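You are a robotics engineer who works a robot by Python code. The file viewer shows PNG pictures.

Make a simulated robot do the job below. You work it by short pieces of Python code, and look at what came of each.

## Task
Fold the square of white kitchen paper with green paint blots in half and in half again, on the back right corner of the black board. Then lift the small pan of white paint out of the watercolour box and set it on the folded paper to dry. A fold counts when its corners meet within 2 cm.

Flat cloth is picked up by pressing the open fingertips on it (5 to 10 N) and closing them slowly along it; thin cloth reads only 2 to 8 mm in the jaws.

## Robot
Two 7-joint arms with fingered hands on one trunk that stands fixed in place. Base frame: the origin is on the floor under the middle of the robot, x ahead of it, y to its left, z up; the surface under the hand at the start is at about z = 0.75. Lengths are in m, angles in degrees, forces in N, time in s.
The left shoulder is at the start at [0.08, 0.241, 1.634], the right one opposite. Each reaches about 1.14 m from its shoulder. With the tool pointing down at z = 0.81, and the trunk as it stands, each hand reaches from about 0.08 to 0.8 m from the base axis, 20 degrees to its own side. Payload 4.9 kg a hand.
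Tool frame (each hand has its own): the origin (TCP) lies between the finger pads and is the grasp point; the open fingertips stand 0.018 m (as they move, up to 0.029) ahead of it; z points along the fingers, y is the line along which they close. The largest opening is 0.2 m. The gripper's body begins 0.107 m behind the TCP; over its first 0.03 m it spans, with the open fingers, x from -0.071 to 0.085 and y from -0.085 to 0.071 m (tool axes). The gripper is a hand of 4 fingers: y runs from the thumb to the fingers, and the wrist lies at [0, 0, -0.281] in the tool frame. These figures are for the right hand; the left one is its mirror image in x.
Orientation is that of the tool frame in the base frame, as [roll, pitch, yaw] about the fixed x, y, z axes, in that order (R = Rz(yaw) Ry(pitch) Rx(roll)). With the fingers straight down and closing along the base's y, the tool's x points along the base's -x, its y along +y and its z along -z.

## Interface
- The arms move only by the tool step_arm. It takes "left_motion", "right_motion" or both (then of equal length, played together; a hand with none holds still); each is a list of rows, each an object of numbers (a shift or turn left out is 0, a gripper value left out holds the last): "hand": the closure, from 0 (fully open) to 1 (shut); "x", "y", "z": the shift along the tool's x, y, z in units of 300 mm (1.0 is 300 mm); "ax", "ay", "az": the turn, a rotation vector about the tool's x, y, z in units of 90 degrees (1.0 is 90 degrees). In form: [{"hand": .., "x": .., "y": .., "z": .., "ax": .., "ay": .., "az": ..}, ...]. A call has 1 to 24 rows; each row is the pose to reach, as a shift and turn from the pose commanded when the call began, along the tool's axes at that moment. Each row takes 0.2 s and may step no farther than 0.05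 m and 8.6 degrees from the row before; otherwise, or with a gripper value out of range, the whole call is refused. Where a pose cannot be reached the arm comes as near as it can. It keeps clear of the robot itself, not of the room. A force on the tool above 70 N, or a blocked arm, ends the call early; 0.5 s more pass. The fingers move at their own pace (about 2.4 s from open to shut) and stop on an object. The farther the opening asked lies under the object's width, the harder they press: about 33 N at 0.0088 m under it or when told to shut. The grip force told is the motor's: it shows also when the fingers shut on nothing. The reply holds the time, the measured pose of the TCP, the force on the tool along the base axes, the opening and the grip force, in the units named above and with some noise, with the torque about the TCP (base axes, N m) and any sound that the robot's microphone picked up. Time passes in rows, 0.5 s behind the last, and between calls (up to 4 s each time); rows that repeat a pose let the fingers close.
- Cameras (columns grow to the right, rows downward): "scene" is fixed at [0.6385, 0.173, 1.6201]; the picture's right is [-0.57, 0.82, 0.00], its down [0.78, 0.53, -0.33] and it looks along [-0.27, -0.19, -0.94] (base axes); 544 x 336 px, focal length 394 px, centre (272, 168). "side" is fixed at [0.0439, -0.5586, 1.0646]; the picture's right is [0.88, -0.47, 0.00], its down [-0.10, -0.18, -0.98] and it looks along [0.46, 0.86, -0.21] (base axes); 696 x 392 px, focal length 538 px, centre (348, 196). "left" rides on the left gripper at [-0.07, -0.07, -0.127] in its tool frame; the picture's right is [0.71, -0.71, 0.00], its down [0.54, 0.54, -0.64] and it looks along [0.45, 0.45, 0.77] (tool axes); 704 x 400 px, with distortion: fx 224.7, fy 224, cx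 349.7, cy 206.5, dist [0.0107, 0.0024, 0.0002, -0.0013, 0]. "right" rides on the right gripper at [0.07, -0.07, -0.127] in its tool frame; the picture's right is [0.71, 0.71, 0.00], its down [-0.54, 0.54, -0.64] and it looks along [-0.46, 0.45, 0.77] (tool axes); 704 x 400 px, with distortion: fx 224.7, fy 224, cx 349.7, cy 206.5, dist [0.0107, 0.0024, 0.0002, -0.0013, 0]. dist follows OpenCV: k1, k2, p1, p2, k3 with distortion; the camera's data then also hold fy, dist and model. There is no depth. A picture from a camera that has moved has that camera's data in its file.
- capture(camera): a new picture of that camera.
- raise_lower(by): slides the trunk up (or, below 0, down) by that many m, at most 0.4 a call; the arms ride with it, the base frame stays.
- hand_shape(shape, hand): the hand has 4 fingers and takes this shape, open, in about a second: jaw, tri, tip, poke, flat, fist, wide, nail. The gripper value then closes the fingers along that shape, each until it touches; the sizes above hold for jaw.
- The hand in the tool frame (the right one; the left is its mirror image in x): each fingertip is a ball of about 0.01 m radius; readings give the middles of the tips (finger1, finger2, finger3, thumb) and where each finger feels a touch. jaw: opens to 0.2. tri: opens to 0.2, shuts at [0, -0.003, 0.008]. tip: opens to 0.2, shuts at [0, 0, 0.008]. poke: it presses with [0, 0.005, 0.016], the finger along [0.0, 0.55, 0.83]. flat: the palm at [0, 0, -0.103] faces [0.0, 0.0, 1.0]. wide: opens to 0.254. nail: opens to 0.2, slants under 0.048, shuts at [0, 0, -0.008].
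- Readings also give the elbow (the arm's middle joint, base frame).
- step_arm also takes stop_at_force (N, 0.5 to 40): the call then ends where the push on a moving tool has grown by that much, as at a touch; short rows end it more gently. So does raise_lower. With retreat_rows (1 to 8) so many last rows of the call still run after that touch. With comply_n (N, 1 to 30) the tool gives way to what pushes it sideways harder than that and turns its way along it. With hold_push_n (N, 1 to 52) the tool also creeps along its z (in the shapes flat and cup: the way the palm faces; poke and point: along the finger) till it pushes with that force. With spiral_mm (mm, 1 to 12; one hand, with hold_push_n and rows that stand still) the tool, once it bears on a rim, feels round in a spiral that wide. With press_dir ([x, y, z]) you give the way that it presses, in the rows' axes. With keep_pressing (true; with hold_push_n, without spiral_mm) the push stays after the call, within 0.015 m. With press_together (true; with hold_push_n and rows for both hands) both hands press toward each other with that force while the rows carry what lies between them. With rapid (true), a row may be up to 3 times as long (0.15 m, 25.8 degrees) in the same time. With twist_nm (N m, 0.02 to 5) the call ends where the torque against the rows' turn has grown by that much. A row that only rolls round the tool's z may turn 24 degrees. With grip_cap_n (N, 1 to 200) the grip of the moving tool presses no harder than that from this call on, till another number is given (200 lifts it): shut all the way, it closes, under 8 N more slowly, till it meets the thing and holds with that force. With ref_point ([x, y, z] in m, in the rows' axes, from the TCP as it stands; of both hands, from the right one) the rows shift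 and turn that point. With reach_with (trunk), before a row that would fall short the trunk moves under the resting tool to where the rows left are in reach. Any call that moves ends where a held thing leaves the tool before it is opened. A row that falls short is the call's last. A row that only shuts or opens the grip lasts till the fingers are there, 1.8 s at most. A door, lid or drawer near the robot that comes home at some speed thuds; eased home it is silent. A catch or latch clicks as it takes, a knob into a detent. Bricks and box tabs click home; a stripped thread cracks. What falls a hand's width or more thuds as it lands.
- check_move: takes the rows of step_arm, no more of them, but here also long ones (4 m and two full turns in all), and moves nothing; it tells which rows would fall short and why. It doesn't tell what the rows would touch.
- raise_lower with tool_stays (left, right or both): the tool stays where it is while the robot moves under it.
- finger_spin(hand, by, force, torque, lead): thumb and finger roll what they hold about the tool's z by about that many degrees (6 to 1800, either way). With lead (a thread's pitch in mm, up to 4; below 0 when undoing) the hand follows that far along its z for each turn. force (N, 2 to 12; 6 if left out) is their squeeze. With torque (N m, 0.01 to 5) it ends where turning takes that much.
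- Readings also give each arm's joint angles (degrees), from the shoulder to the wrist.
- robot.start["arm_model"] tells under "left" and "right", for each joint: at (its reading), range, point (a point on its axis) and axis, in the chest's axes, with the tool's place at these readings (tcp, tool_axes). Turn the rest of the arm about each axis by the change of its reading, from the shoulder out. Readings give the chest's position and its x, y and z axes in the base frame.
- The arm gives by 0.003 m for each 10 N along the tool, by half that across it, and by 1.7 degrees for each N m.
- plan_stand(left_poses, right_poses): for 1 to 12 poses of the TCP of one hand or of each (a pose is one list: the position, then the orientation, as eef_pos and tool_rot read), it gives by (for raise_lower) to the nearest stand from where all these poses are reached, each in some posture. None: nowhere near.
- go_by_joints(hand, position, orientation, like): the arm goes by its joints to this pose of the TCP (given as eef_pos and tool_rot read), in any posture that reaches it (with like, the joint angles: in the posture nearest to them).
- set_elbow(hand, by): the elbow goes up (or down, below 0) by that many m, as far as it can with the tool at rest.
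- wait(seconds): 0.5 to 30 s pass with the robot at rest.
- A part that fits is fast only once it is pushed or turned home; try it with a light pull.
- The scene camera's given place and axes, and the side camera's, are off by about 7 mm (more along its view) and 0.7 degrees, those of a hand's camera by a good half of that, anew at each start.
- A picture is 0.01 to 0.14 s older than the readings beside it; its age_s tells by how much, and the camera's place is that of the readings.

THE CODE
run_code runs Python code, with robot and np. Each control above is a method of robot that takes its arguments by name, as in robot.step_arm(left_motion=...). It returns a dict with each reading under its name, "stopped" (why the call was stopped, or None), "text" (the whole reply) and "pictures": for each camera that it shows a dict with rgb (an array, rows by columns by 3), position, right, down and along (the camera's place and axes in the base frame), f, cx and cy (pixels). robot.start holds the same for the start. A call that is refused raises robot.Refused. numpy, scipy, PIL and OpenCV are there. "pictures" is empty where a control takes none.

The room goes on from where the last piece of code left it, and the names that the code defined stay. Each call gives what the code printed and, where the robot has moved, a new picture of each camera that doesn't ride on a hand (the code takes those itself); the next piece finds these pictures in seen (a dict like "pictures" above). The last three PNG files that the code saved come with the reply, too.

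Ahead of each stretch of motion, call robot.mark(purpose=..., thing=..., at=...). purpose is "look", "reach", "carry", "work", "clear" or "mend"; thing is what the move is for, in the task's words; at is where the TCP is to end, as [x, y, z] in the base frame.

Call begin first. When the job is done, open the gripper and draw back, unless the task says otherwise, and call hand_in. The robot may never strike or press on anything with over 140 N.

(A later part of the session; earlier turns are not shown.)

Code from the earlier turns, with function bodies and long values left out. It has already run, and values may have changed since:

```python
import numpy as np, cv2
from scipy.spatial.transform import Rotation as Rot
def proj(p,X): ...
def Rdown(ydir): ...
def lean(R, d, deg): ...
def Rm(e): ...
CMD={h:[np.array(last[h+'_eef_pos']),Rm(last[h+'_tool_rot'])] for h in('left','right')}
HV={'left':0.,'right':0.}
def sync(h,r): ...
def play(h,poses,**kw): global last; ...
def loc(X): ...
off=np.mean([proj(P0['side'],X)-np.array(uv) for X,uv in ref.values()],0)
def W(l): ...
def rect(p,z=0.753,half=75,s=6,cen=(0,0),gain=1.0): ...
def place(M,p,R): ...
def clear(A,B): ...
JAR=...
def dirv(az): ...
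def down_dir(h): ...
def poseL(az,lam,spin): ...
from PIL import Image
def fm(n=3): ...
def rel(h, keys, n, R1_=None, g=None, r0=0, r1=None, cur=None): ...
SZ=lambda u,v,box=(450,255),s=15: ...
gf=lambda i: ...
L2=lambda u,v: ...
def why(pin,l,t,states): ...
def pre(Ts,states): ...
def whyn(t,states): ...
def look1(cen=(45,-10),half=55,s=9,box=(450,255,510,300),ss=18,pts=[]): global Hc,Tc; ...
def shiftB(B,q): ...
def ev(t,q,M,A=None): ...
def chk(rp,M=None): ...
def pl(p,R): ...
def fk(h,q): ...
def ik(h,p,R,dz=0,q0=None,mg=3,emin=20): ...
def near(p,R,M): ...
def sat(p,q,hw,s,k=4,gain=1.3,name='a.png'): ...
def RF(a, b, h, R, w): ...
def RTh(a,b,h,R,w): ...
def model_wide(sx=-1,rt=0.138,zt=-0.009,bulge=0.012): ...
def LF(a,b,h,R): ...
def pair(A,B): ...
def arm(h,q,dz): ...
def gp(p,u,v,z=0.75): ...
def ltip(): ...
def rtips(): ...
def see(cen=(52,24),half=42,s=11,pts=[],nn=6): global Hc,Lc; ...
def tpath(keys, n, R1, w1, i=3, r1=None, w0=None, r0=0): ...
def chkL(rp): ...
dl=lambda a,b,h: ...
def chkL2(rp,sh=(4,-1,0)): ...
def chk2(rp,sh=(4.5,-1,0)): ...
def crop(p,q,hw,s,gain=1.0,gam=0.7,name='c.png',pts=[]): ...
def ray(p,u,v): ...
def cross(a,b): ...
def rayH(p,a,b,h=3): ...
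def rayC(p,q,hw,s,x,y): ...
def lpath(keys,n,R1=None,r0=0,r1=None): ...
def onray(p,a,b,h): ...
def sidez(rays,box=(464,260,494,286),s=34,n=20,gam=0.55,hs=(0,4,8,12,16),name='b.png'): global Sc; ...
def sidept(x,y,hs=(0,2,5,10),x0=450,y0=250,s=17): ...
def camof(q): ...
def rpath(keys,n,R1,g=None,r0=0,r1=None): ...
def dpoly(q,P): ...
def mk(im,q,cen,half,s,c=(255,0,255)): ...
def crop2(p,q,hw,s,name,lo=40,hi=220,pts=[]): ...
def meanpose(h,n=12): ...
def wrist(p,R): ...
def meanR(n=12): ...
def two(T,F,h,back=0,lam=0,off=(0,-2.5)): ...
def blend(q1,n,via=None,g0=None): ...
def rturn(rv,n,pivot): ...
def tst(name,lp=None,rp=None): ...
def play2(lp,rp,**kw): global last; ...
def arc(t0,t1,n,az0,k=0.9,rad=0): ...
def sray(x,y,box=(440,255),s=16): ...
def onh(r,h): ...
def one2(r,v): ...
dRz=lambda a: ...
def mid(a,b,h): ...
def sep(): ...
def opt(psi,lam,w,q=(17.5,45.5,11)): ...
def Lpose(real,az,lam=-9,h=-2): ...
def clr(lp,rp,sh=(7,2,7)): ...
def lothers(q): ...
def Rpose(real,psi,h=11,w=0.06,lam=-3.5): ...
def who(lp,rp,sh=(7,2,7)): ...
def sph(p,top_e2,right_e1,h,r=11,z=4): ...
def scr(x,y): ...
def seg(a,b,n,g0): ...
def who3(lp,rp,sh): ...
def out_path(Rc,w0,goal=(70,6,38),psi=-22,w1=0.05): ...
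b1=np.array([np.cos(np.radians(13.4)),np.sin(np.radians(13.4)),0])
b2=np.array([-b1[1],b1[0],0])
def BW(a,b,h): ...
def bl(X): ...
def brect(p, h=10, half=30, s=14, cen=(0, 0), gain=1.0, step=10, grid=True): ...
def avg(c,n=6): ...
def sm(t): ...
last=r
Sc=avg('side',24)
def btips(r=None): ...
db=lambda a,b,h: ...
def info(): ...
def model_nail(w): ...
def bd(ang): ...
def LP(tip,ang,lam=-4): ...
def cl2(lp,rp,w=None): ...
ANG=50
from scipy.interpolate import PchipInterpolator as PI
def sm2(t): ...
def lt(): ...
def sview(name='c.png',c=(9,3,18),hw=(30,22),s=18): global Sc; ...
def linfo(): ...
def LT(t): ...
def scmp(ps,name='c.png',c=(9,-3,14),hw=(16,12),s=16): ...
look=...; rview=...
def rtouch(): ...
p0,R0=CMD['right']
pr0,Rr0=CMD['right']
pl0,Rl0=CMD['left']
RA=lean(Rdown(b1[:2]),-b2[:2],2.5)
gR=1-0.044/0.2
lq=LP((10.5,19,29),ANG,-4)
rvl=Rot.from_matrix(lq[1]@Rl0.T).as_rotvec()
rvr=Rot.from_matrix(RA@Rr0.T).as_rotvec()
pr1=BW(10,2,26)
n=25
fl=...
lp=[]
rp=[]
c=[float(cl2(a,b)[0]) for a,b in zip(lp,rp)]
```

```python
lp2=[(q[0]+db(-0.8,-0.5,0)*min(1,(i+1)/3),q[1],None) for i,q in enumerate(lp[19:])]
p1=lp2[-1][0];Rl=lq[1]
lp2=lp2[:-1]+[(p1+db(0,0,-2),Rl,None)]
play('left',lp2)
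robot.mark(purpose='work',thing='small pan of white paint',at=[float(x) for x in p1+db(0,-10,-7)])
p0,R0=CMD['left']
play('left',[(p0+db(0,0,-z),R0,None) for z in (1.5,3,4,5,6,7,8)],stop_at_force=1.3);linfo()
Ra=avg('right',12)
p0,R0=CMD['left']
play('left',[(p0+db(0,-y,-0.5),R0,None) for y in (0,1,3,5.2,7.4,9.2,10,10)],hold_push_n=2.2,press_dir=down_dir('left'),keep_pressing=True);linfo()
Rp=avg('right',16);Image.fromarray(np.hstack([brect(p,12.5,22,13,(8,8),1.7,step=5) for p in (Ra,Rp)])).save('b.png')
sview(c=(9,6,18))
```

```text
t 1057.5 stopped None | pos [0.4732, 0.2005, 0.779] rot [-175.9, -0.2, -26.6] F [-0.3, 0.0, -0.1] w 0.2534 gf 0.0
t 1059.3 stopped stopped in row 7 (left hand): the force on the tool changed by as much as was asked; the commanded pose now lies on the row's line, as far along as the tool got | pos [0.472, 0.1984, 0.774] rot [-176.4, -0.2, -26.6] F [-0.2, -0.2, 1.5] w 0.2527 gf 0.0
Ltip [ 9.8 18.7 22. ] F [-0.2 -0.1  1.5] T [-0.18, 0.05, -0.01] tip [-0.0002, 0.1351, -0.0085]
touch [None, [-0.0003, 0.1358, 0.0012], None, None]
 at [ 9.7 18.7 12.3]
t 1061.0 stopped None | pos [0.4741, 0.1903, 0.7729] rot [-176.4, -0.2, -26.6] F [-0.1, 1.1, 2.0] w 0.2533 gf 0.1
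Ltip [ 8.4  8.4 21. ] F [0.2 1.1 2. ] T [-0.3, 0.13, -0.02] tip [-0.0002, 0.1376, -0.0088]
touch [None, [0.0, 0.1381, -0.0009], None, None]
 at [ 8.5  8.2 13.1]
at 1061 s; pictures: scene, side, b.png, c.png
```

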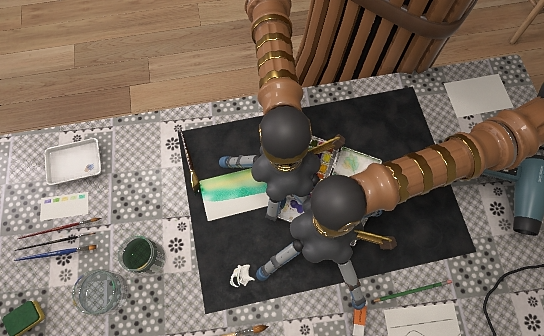

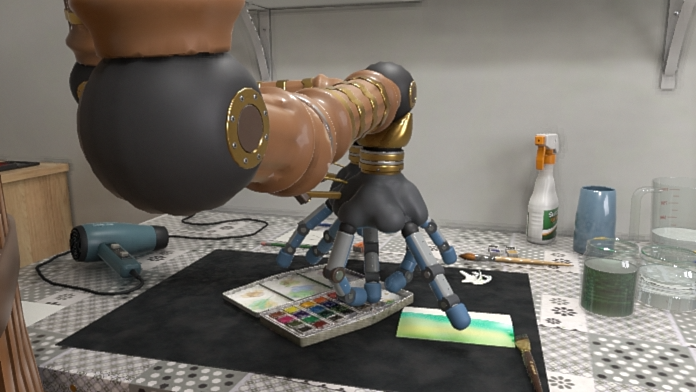

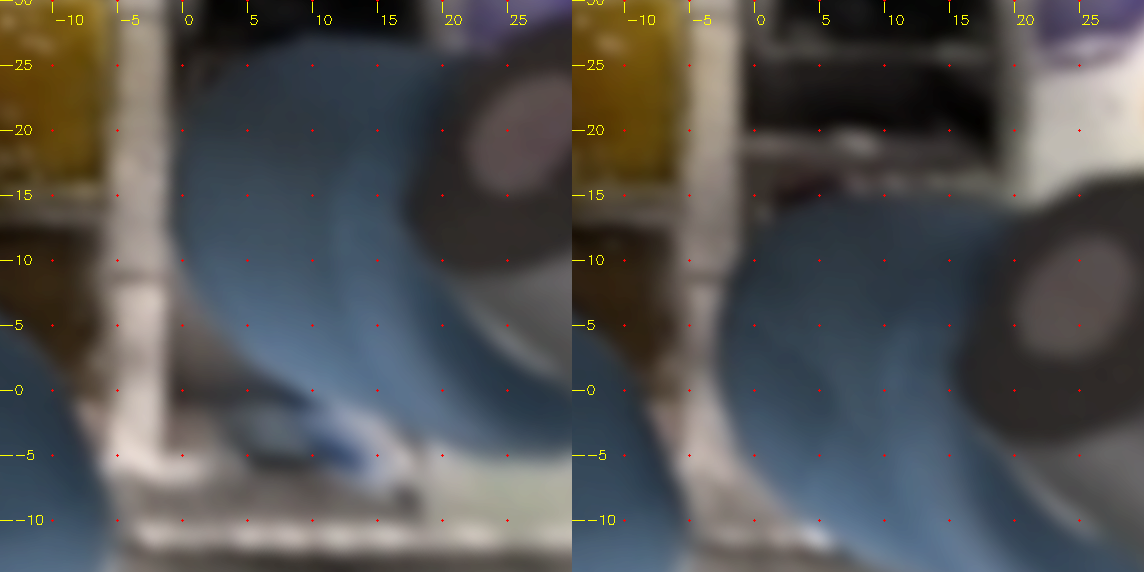

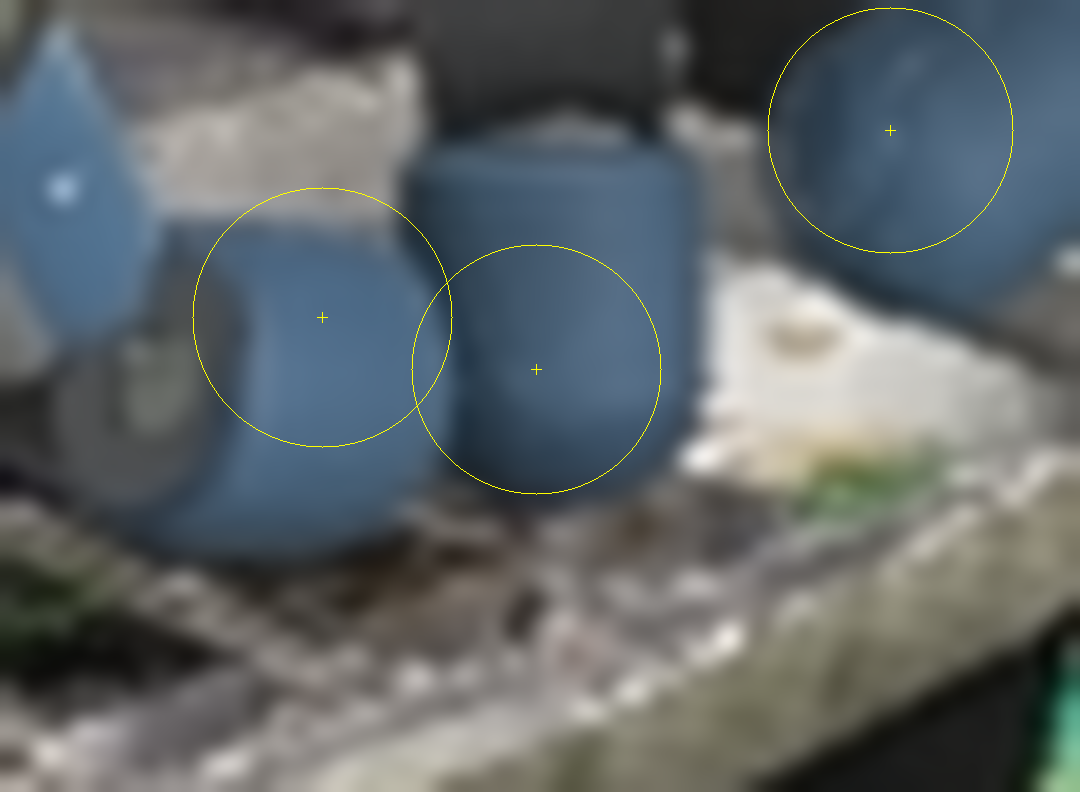

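```python
p0,R0=CMD['left'];q0,Q0=CMD['right'];print(bl(q0))
lpp=[(p0+db(a,y,z),R0,None) for a,y,z in ((0,0.5,1.5),(0.3,1,4),(0.6,2.5,6),(1,5,6.2),(1.2,6.8,5.3),(1.2,7,4.5))]
g=1-0.026/0.2
rpp=[(q0+db(0,y,-z),Q0,gg) for y,z,gg in ((0.3,0.5,HV['right']),(1,1.5,HV['right']),(2,3,0.81),(2.7,5,0.84),(3,7,g),(3,8.5,g))]
robot.mark(purpose='reach',thing='small pan of white paint',at=[float(x) for x in q0+db(0,3,-12)])
play2(lpp,rpp)
q0,Q0=CMD['right']
play('right',[(q0+db(0,0,-z),Q0,None) for z in (1.2,2.2,3,3.8,4.6,5.4,6.2)],stop_at_force=1.3);info();rtouch();linfo()
Rp=avg('right',16);Image.fromarray(brect(Rp,12.5,25,16,(8,8),1.6,step=5)).save('b.png')
sview(c=(9,6,18));S2=Sc
```

```text
[10.  2. 26.]
t 1062.7 stopped None | pos [0.4755, 0.1976, 0.7787] rot [-175.9, -0.2, -26.6] F [0.2, 0.2, -0.3] w 0.2534 gf 0.0
t 1062.7 stopped None | pos [0.4143, 0.064, 0.7703] rot [-179.5, -2.6, 103.3] F [0.3, -0.3, -0.2] w 0.0296 gf 2.4
t 1064.5 stopped stopped in row 7 (right hand): the force on the tool changed by as much as was asked; the commanded pose now lies on the row's line, as far along as the tool got | pos [0.4124, 0.0649, 0.7671] rot [-179.5, -2.6, 103.3] F [0.5, -0.1, 1.3] w 0.0264 gf 0.0
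TCP [ 8.1  6.2 15.1] tips (array([-14.5,   5.8,  23.4]), array([31.1,  6.8, 23.5])) T [-0.01, -0.02, 0.02]
['right_fingertips: [[0.1456, 0.0002, -0.0133], [0.001, 0.023, -0.0086], [-0.143, 0.0001, -0.011], [-0.0001, -0.0226, -0.0081]]', 'right_touch: [-, -, -, [-0.0039, -0.0179, 0.0007]]']
 touch 3 [-0.0039, -0.0179, 0.0007] [-9.9  2.4 14.4]
Ltip [ 9.8 13.9 25.9] F [0.3 0.1 0. ] T [0.02, 0.02, -0.02] tip [-0.0006, 0.1396, -0.0093]
touch None
at 1065 s; pictures: scene, side, b.png, c.png
```

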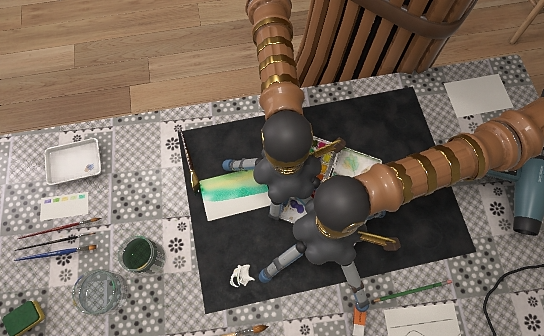

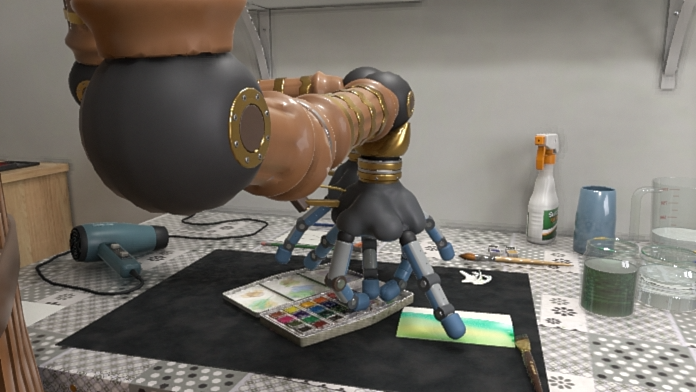

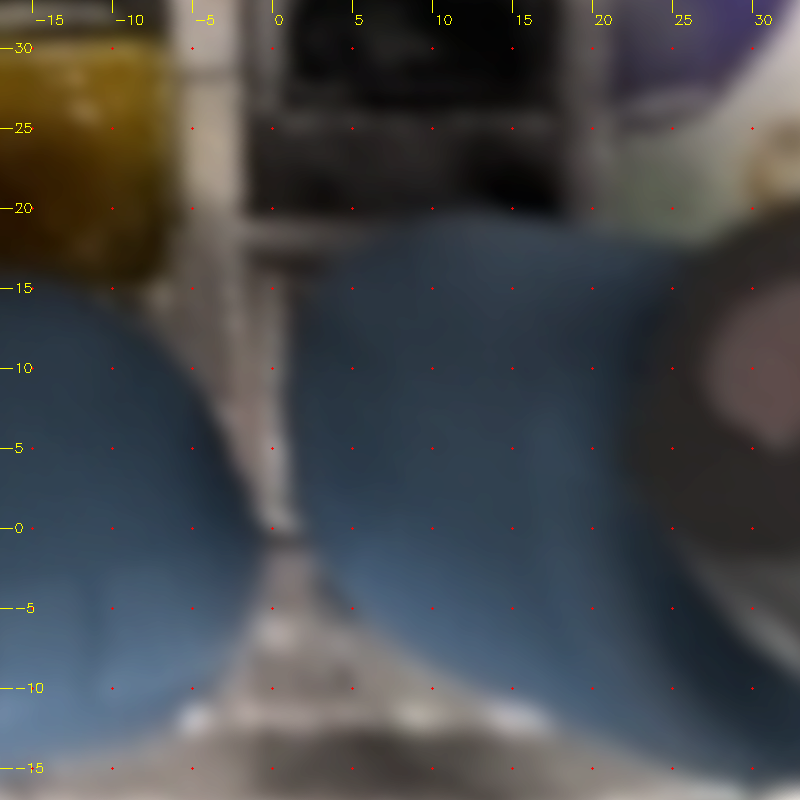

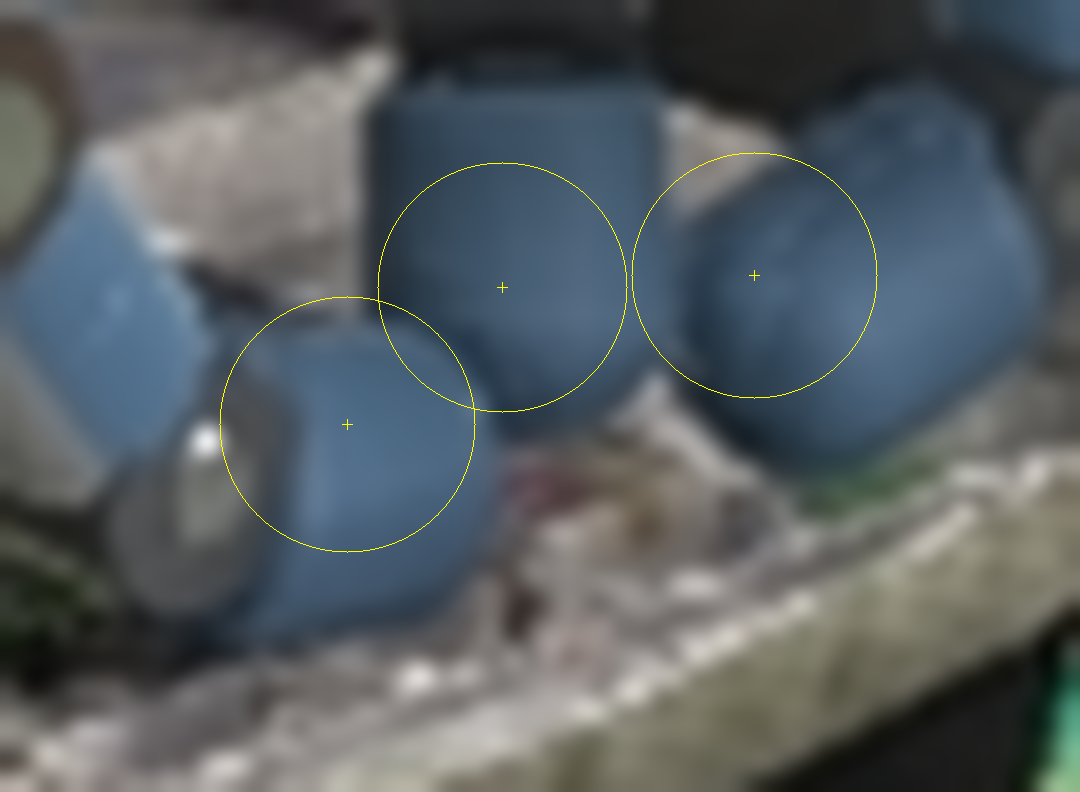

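```python
p0,R0=CMD['left']
robot.mark(purpose='work',thing='small pan of white paint',at=[float(x) for x in p0+db(0,6,-5)])
play('left',[(p0+db(0,y,-z),R0,None) for y,z in ((1.0,0.6),(1.4,1.8),(1.4,2.8),(1.4,3.6),(1.4,4.4),(1.4,5.2),(1.4,6),(1.4,6.8))],stop_at_force=1.2);linfo()
Rp=avg('right',16);Image.fromarray(brect(Rp,12.5,25,16,(8,8),1.6,step=5)).save('b.png')
S3=avg('side',20);scmp([S2,S3],'c.png',hw=(12,10),s=18,c=(14,2,14))
```

```text
t 1066.3 stopped stopped in row 6 (left hand): the force on the tool changed by as much as was asked; the commanded pose now lies on the row's line, as far along as the tool got | pos [0.474, 0.1985, 0.7744] rot [-176.1, -0.1, -26.8] F [0.2, 0.2, 1.3] w 0.2533 gf 0.1
Ltip [ 9.9 15.7 22. ] F [0.2 0.1 1.3] T [-0.15, 0.07, -0.05] tip [0.0005, 0.1383, -0.009]
touch [None, [0.0006, 0.139, 0.0003], None, None]
 at [ 9.9 15.6 12.6]
at 1066 s; pictures: scene, side, b.png, c.png
```

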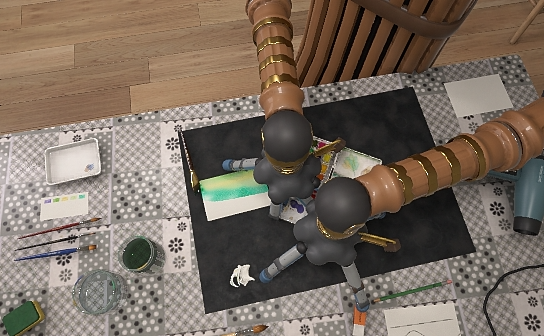

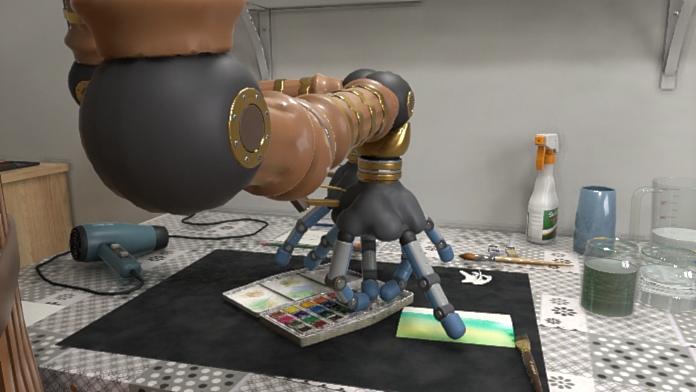

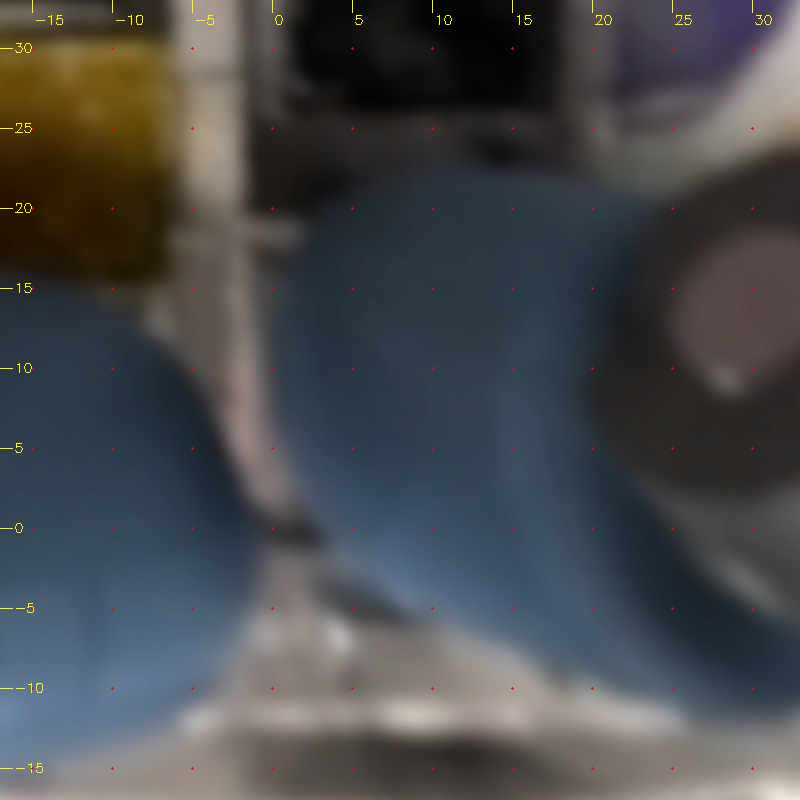

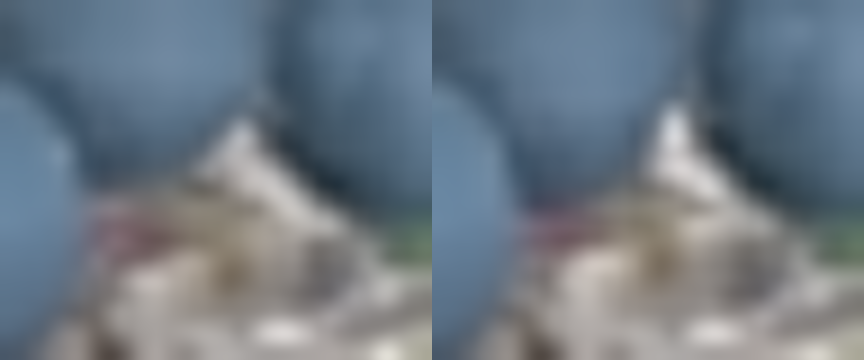

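```python
p0,R0=CMD['left'];q0,Q0=CMD['right'];g=1-0.009/0.2
lpp=[(p0+db(0,y,z),R0,None) for y,z in ((1.6,-0.5),(3.5,-0.5),(5.0,-0.4),(5.4,-0.4),(5.7,-0.4),(5.9,-0.4))]
rpp=[(q0+db(a,0,z),Q0,gg) for a,z,gg in ((0.6,0.4,HV['right']),(1.0,0.6,g),(1.05,0.6,g),(1.1,0.6,g),(1.15,0.6,g),(1.2,0.6,g))]
play2(lpp,rpp,grip_cap_n=2.5);info();rtouch();linfo()
Rp=avg('right',16);Image.fromarray(brect(Rp,12.5,25,16,(8,8),1.6,step=5)).save('b.png')
S4=avg('side',20);scmp([S3,S4],'c.png',hw=(12,10),s=18,c=(14,2,14))
```

```text
t 1067.9 stopped None | pos [0.4736, 0.2038, 0.7755] rot [-176.1, -0.2, -26.7] F [-1.0, 0.2, 0.5] w 0.2533 gf 0.1
t 1067.9 stopped None | pos [0.4149, 0.0651, 0.7673] rot [-179.5, -2.6, 103.3] F [0.1, 0.6, 0.3] w 0.0144 gf 3.2
TCP [10.5  5.8 15.3] tips (array([-6.4,  5. , 23.1]), array([26.1,  5.3, 24.1])) T [0.0, 0.0, 0.01]
['right_fingertips: [[0.1348, 0.0002, -0.0044], [-0.0001, 0.0155, -0.0089], [-0.1383, 0.0002, -0.0064], [-0.0005, -0.017, -0.0077]]', 'right_touch: [-, [0.0048, 0.0094, 0.0], -, [0.0017, -0.009, -0.0001]]']
 touch 1 [0.0048, 0.0094, 0.0] [19.9 10.6 15.4]
 touch 3 [0.0017, -0.009, -0.0001] [ 1.5  7.5 15.6]
Ltip [10.9 20.8 23.1] F [-0.9  0.4  0.5] T [-0.1, 0.07, -0.01] tip [0.0005, 0.1383, -0.009]
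touch [None, [0.0011, 0.14, -0.0024], None, None]
 at [10.6 19.4 16.4]
at 1068 s; pictures: scene, side, b.png, c.png
```

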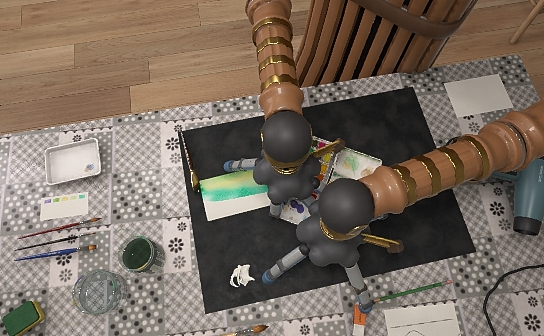

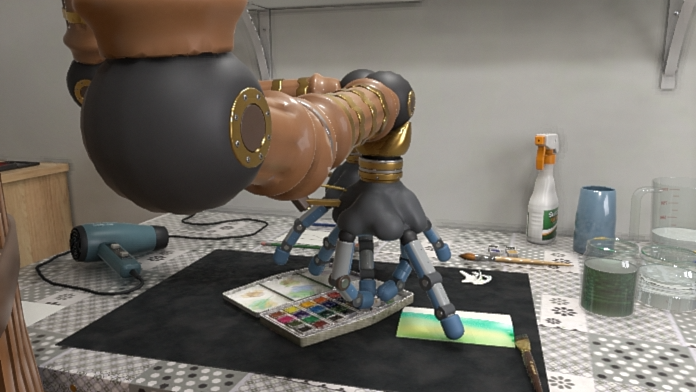

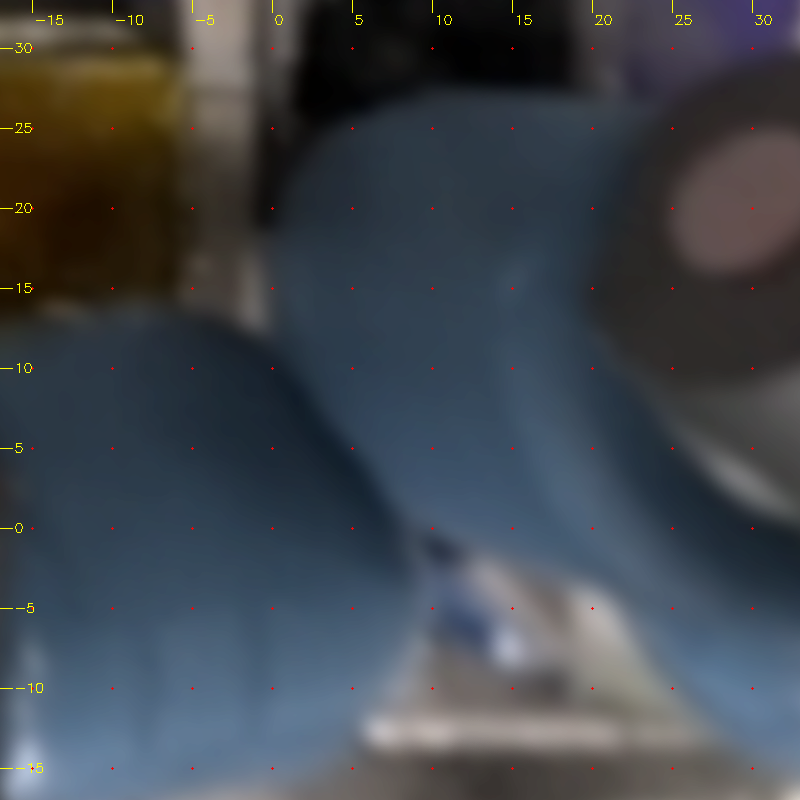

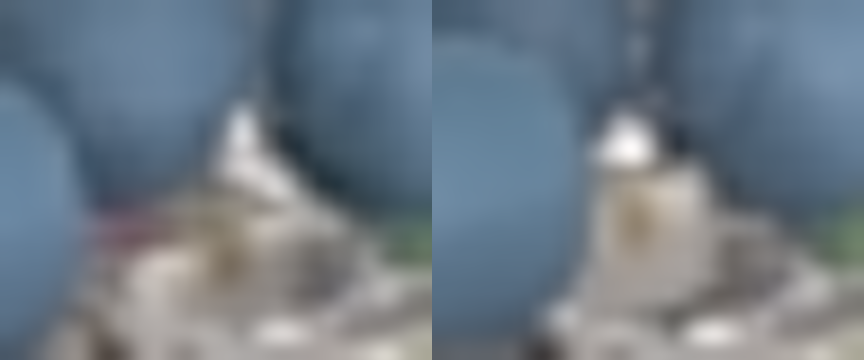

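```python
p0,R0=CMD['left'];q0,Q0=CMD['right']
lpp=[(p0+db(a,y,z),R0,None) for a,y,z in ((0.3,1,2.5),(2,4,7),(6,9,14),(12,16,22),(19,24,30),(25,31,37),(28,34,40))]
rpp=[(q0+db(0,0,z),Q0,None) for z in (0.3,1.5,4,7.5,11,14,15.5)]
robot.mark(purpose='carry',thing='small pan of white paint',at=[float(x) for x in W((32,22,16))])
play2(lpp,rpp);info();rtouch()
Rp=avg('right',16);rview(Rp);sview(c=(9,6,22))
```

```text
t 1069.9 stopped None | pos [0.4927, 0.2437, 0.8136] rot [-176.0, -0.1, -26.7] F [0.7, -0.1, -0.2] w 0.2534 gf 0.1
t 1069.9 stopped None | pos [0.4148, 0.0642, 0.783] rot [-179.5, -2.6, 103.3] F [-0.1, 0.3, 0.4] w 0.0145 gf 2.7
TCP [10.2  5.  31. ] tips (array([-6.7,  4.1, 38.8]), array([25.8,  4.4, 39.8])) T [0.04, -0.01, -0.04]
['right_fingertips: [[0.135, 0.0008, -0.0028], [-0.0001, 0.0155, -0.0089], [-0.1344, 0.0002, -0.0039], [-0.0005, -0.017, -0.0077]]', 'right_touch: [-, [0.0048, 0.0089, -0.0004], -, [0.0035, -0.0096, -0.0006]]']
 touch 1 [0.0048, 0.0089, -0.0004] [19.1  9.7 31.5]
 touch 3 [0.0035, -0.0096, -0.0006] [ 0.6  8.4 31.8]
at 1070 s; pictures: scene, side, a.png, c.png
```

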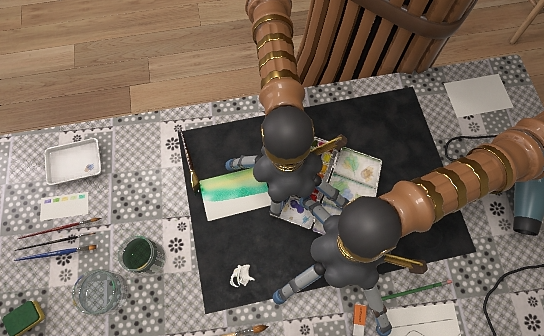

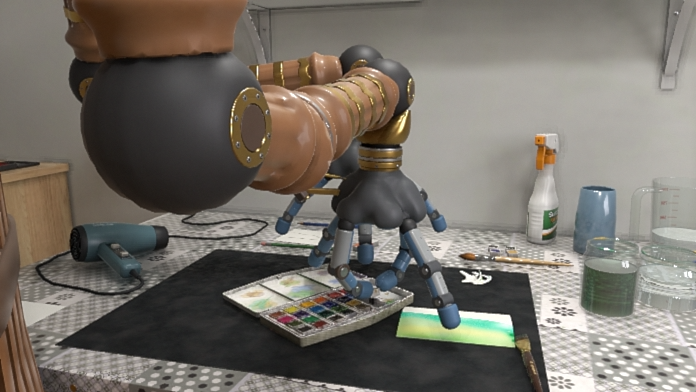

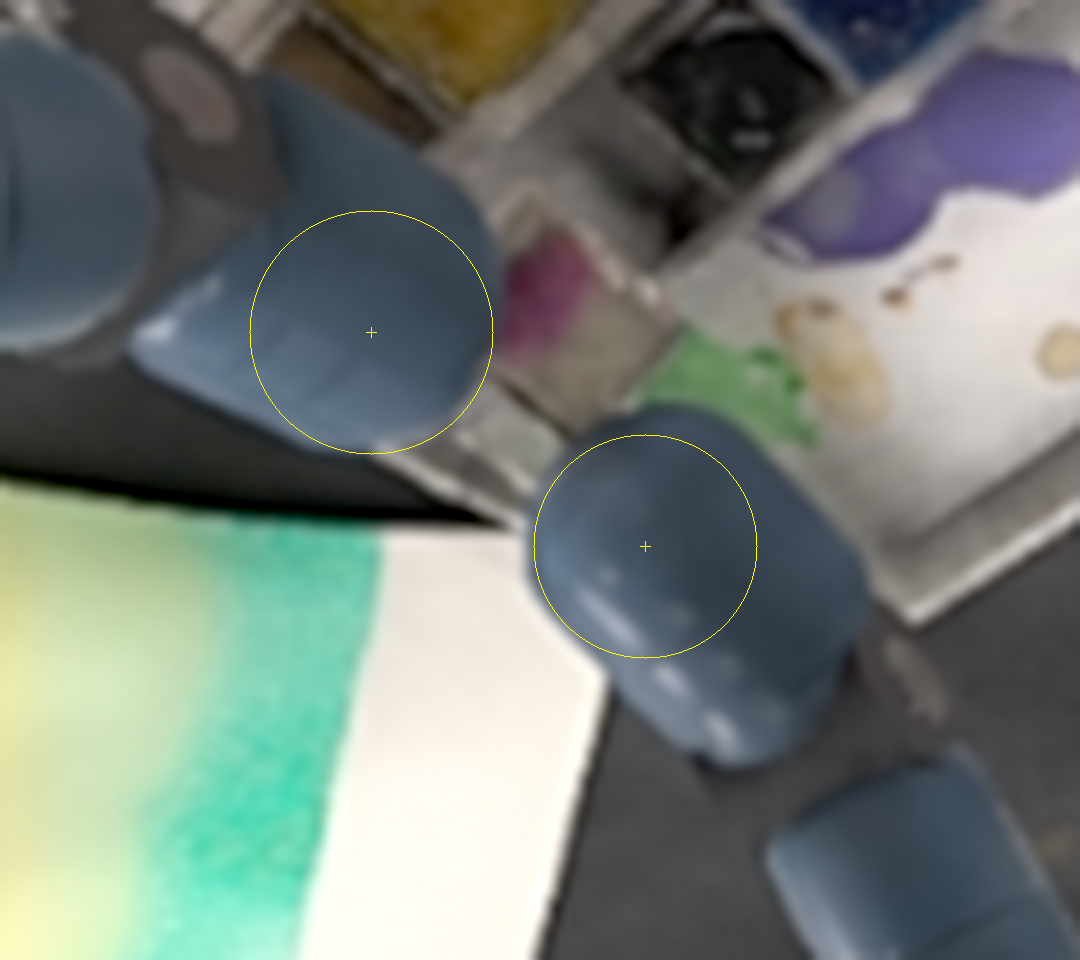

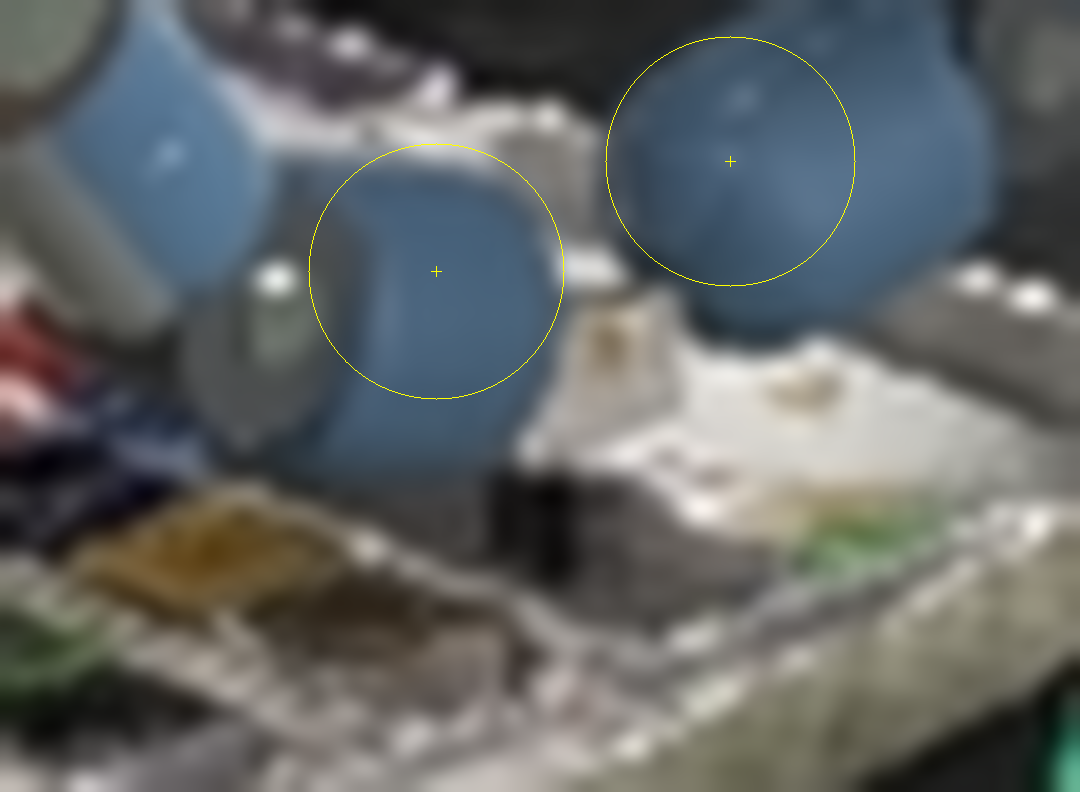

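```python
from scipy.optimize import least_squares
Rh=Rp
pT=np.array(last['right_eef_pos']);RT=Rm(last['right_tool_rot'])
obs=np.array([[535,195],[680,310]])/8+np.array([285,150]);edge=np.array([[505,368],[568,440]])/8+np.array([285,150])
def corners(v):
    x0,y0,z0,th=v;u=np.array([np.cos(th),0,np.sin(th)]);n=np.array([-np.sin(th),0,np.cos(th)]);c=np.array([x0,y0,z0]);ey=np.array([0,1.,0])
    return np.array([c+u*sx*8.3+ey*sy*9.7+n*d for d in (0,10) for sx,sy in ((1,-1),(1,1),(-1,1),(-1,-1))])
def res(v):
    C=corners(v);P=np.array([proj(Rh,pT+RT@c/1000) for c in C[:4]]);r=list((P[:2]-obs).ravel())
    d=P[2]-P[3];d/=np.linalg.norm(d);r+=[np.cross(d,e-P[3]) for e in edge]
    r+=[(v[3]-np.radians(16))/np.radians(4)*0.5,(C[3][2]+3)/1.0*0.5,(v[1]+1)/1.5*0.5]
    return r
s=least_squares(res,[5,0,0,0.25]);print(s.x[:3],np.degrees(s.x[3]),np.round(s.fun,2));print(np.round(corners(s.x),1))
PAN=s.x.copy()
q0,Q0=CMD['right'];pl0,Rl0=CMD['left'];print(loc(q0),loc(pT))
RQ=lean(Rdown(dirv(80)),dirv(-10),2.0)
cb=corners(PAN)[4:].mean(0)/1000
goal=W((33,20,3))-RQ@cb;print('goal TCP',loc(goal))
hov=goal+dl(0,0,15)
pl1=np.array([0.42,0.46,0.93]);Rl1=poseL(102.7,0,0)
n=16
fl=PI([0,3,7,11,16],np.array([pl0,pl0+db(25,55,32),0.45*pl0+0.55*pl1+np.array([0.03,0.01,0.02]),pl1,pl1]))
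rvl=Rot.from_matrix(Rl1@Rl0.T).as_rotvec();rvr=Rot.from_matrix(RQ@Q0.T).as_rotvec()
lp=[];rp=[]
for j in range(1,n+1):
    lp.append((fl(j),Rot.from_rotvec(rvl*sm2((j-1)/8)).as_matrix()@Rl0,None))
    t=np.clip((j-2)/14,0,1);t=3*t*t-2*t**3
    rp.append((q0+(hov-q0)*t+dl(0,0,9*np.sin(np.pi*min(1,j/16))),Rot.from_rotvec(rvr*t).as_matrix()@Q0,None))
print([float(cl2(a,(b[0],b[1],0.93))[0]) for a,b in zip(lp,rp)])
print([round(clear(place(model_nail(0.014),b[0],b[1]),JAR)*1000) for b in rp])
for k in (0,2):
    print([np.round(loc(b[0]+b[1]@np.array(last['right_fingertips'][k]))).tolist() for b in rp[::3]])
print([round(np.linalg.norm(a[0]-b[0])*1000) for a,b in zip(lp[1:],lp[:-1])])
tst('carry',lp,rp)
```

```text
[ 6.5969 -3.6167  1.3864] 7.877187306181331 [ 0.18 -1.87  1.44  0.57 -2.34 -0.1  -1.02  1.62 -0.87]
[[ 14.8 -13.3   2.5]
 [ 14.8   6.1   2.5]
 [ -1.6   6.1   0.2]
 [ -1.6 -13.3   0.2]
 [ 13.4 -13.3  12.4]
 [ 13.4   6.1  12.4]
 [ -3.    6.1  10.2]
 [ -3.  -13.3  10.2]]
[-108.8254 -128.9988   31.2   ] [-107.252  -128.9742   31.    ]
goal TCP [39.16   22.5863 14.1027]
[24.4, 27.5, 29.4, 30.7, 36.7, 51.1, 72.6, 103.7, 143.2, 179.7, 201.6, 211.4, 216.9, 218.0, 219.3, 220.5]
[207, 207, 203, 192, 175, 153, 128, 101, 75, 51, 32, 19, 14, 15, 19, 20]
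[[-215.0, -47.0, 42.0], [-209.0, -41.0, 46.0], [-183.0, -18.0, 48.0], [-145.0, 11.0, 46.0], [-109.0, 36.0, 42.0], [-93.0, 47.0, 37.0]]
[[-2.0, -210.0, 31.0], [8.0, -199.0, 35.0], [52.0, -151.0, 38.0], [107.0, -85.0, 37.0], [153.0, -26.0, 33.0], [172.0, -1.0, 28.0]]
[23, 22, 22, 22, 23, 23, 30, 37, 32, 13, 0, 0, 0, 0, 0]
carry | ['every row is in reach']
at 1070 s; pictures: scene, side
```

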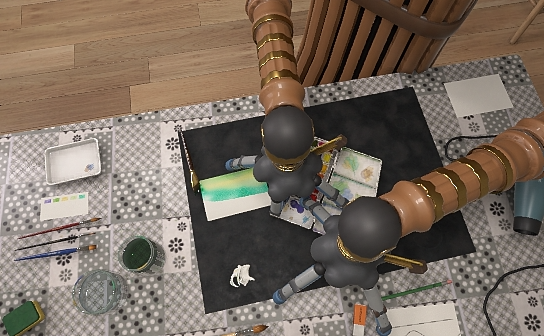

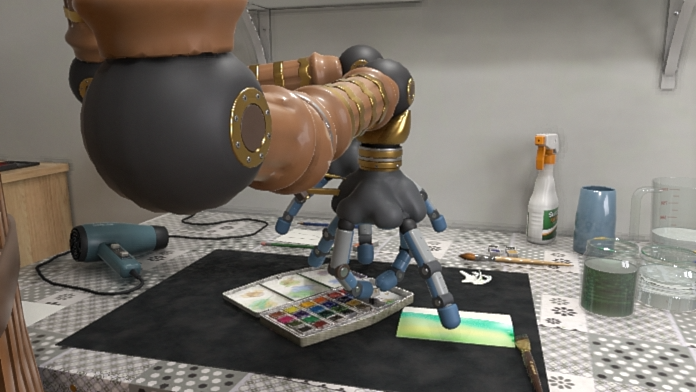

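```python
cb=np.array([3,-0.4,10.7])/1000
goal=W((32.5,19.5,3))-RQ@cb;print('goal TCP',loc(goal))
hov=goal+dl(0,0,13)
rp=[]
for j in range(1,n+1):
    t=np.clip((j-2)/13.5,0,1);t=3*t*t-2*t**3
    rp.append((q0+(hov-q0)*t+dl(0,0,10*np.sin(np.pi*min(1,j/16))),Rot.from_rotvec(rvr*t).as_matrix()@Q0,None))
print([round(clear(place(model_nail(0.014),b[0],b[1]),JAR)*1000) for b in rp],[round(loc(b[0])[2]) for b in rp])
robot.mark(purpose='carry',thing='small pan of white paint',at=[float(x) for x in goal])
play2(lp,rp);info();rtouch();print(loc(np.array(last['right_eef_pos'])))
Rp=avg('right',16);rview(Rp,box=(275,130,425,265),s=7)
Image.fromarray(rect(Rp,0.755,45,10,(35,25),1.2)).save('b.png')
def sz(name='c.png',c=(33,20,12),hw=(34,24),s=16):
    global Sc
    Sc=avg('side',20)
    u,v=np.array(proj(Sc,W(c)))-off;u,v=int(u),int(v)
    im=cv2.resize(Sc['f32'][v-hw[1]:v+hw[1],u-hw[0]:u+hw[0]],None,fx=s,fy=s,interpolation=cv2.INTER_LANCZOS4)
    Image.fromarray(np.clip(im,0,255).astype(np.uint8)).save(name)
sz()
```

```text
goal TCP [35.8898 19.3085 13.5888]
[207, 207, 203, 191, 173, 150, 124, 97, 70, 47, 28, 18, 14, 15, 18, 19] [33, 35, 37, 38, 39, 39, 40, 39, 39, 38, 36, 34, 33, 31, 29, 27]
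t 1073.6 stopped None | pos [0.4194, 0.4604, 0.9304] rot [-179.9, 0.0, -26.4] F [-0.1, 0.1, -0.2] w 0.2534 gf 0.0
t 1073.6 stopped None | pos [0.6219, 0.089, 0.7791] rot [-179.9, -2.2, 130.7] F [-0.5, -0.3, 0.2] w 0.0145 gf 2.7
TCP [217.4 -18.9  27.1] tips (array([202.7, -27.4,  34.8]), array([231.4, -12.2,  36. ])) T [0.03, -0.03, -0.04]
['right_fingertips: [[0.135, 0.0008, -0.0028], [-0.0001, 0.0155, -0.0089], [-0.1344, 0.0002, -0.0039], [-0.0005, -0.017, -0.0077]]', 'right_touch: [-, [0.0038, 0.0083, 0.0006], -, [0.0036, -0.009, 0.0003]]']
 touch 1 [0.0038, 0.0083, 0.0006] [223.1 -11.7  26.6]
 touch 3 [0.0036, -0.009, 0.0003] [207.8 -19.8  27. ]
[37.2348 21.4552 27.1   ]
at 1074 s; pictures: scene, side, a.png, b.png, c.png
```

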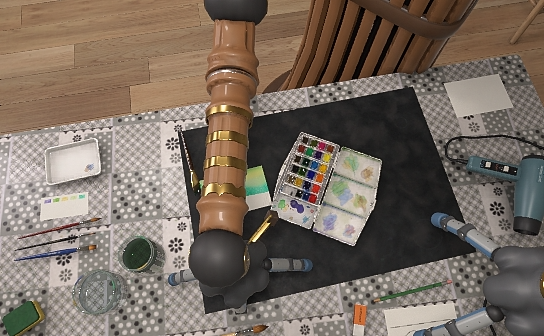

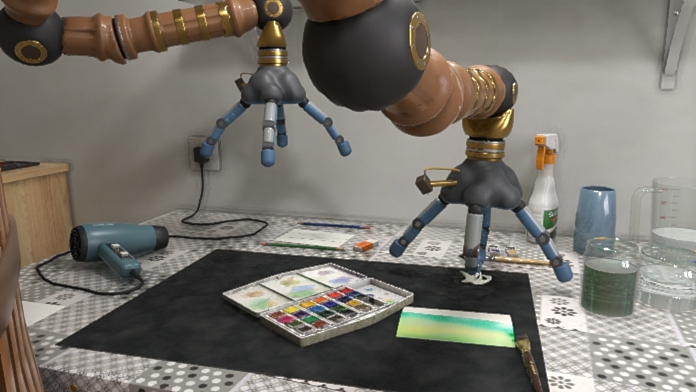

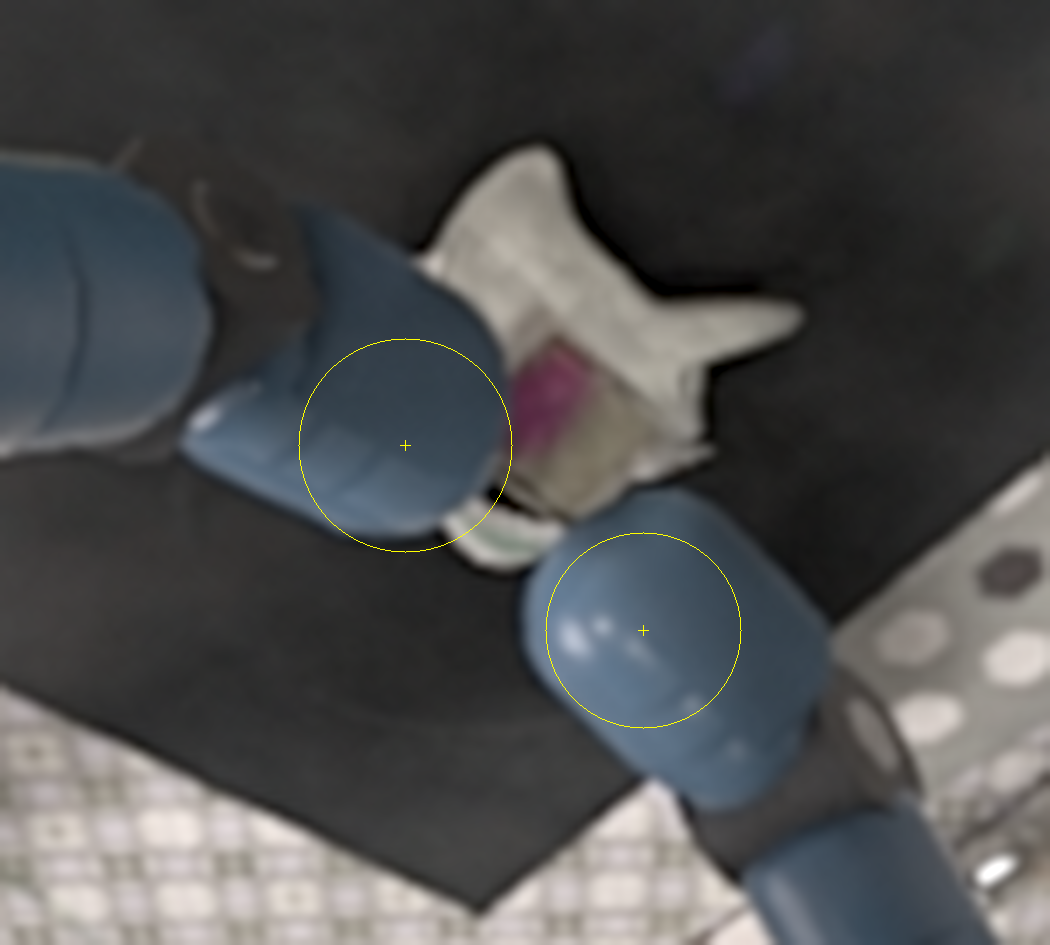

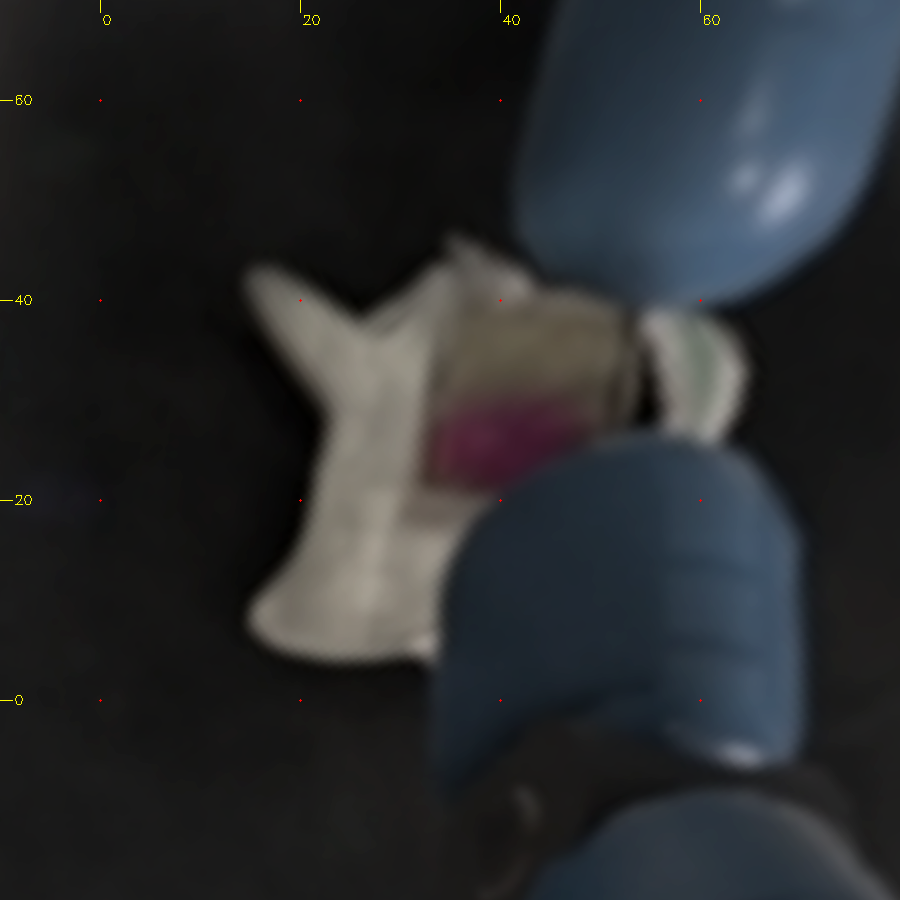

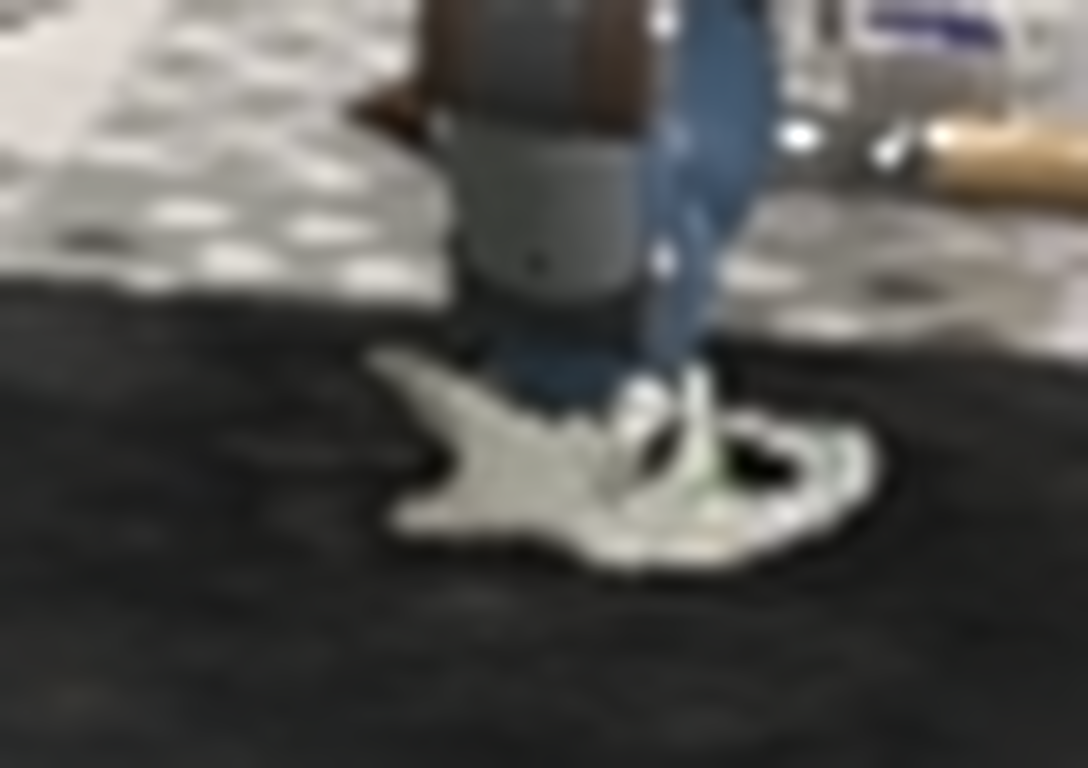

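```python
Rhov=Rp
q0,Q0=CMD['right']
rp=[(q0+dl(-0.3*t,-2.5*t,-z),Q0,None) for t,z in ((0.3,1.5),(0.7,4.2),(1,7),(1,9.3),(1,10.8),(1,11.6))]
play('right',rp);info();rtouch();print(loc(np.array(last['right_eef_pos'])))
Rp=avg('right',16);rview(Rp,box=(275,130,425,265),s=7)
Image.fromarray(rect(Rp,0.755,45,10,(35,25),1.3)).save('b.png');sz()
```

```text
t 1074.9 stopped None | pos [0.6184, 0.0871, 0.7665] rot [-179.9, -2.2, 130.7] F [0.4, 0.3, 0.0] w 0.0145 gf 2.2
TCP [213.6 -19.9  14.5] tips (array([198.9, -28.4,  22.2]), array([227.6, -13.2,  23.4])) T [-0.01, 0.01, -0.02]
['right_fingertips: [[0.135, 0.0008, -0.0028], [-0.0001, 0.0155, -0.0089], [-0.1344, 0.0002, -0.0039], [-0.0005, -0.017, -0.0077]]', 'right_touch: [-, [0.0038, 0.0091, 0.0004], -, [0.0028, -0.0092, 0.0005]]']
 touch 1 [0.0038, 0.0091, 0.0004] [219.9 -12.4  14.2]
 touch 3 [0.0028, -0.0092, 0.0005] [204.1 -21.7  14.1]
[35.7315 17.7674 14.5   ]
at 1075 s; pictures: scene, side, a.png, b.png, c.png
```

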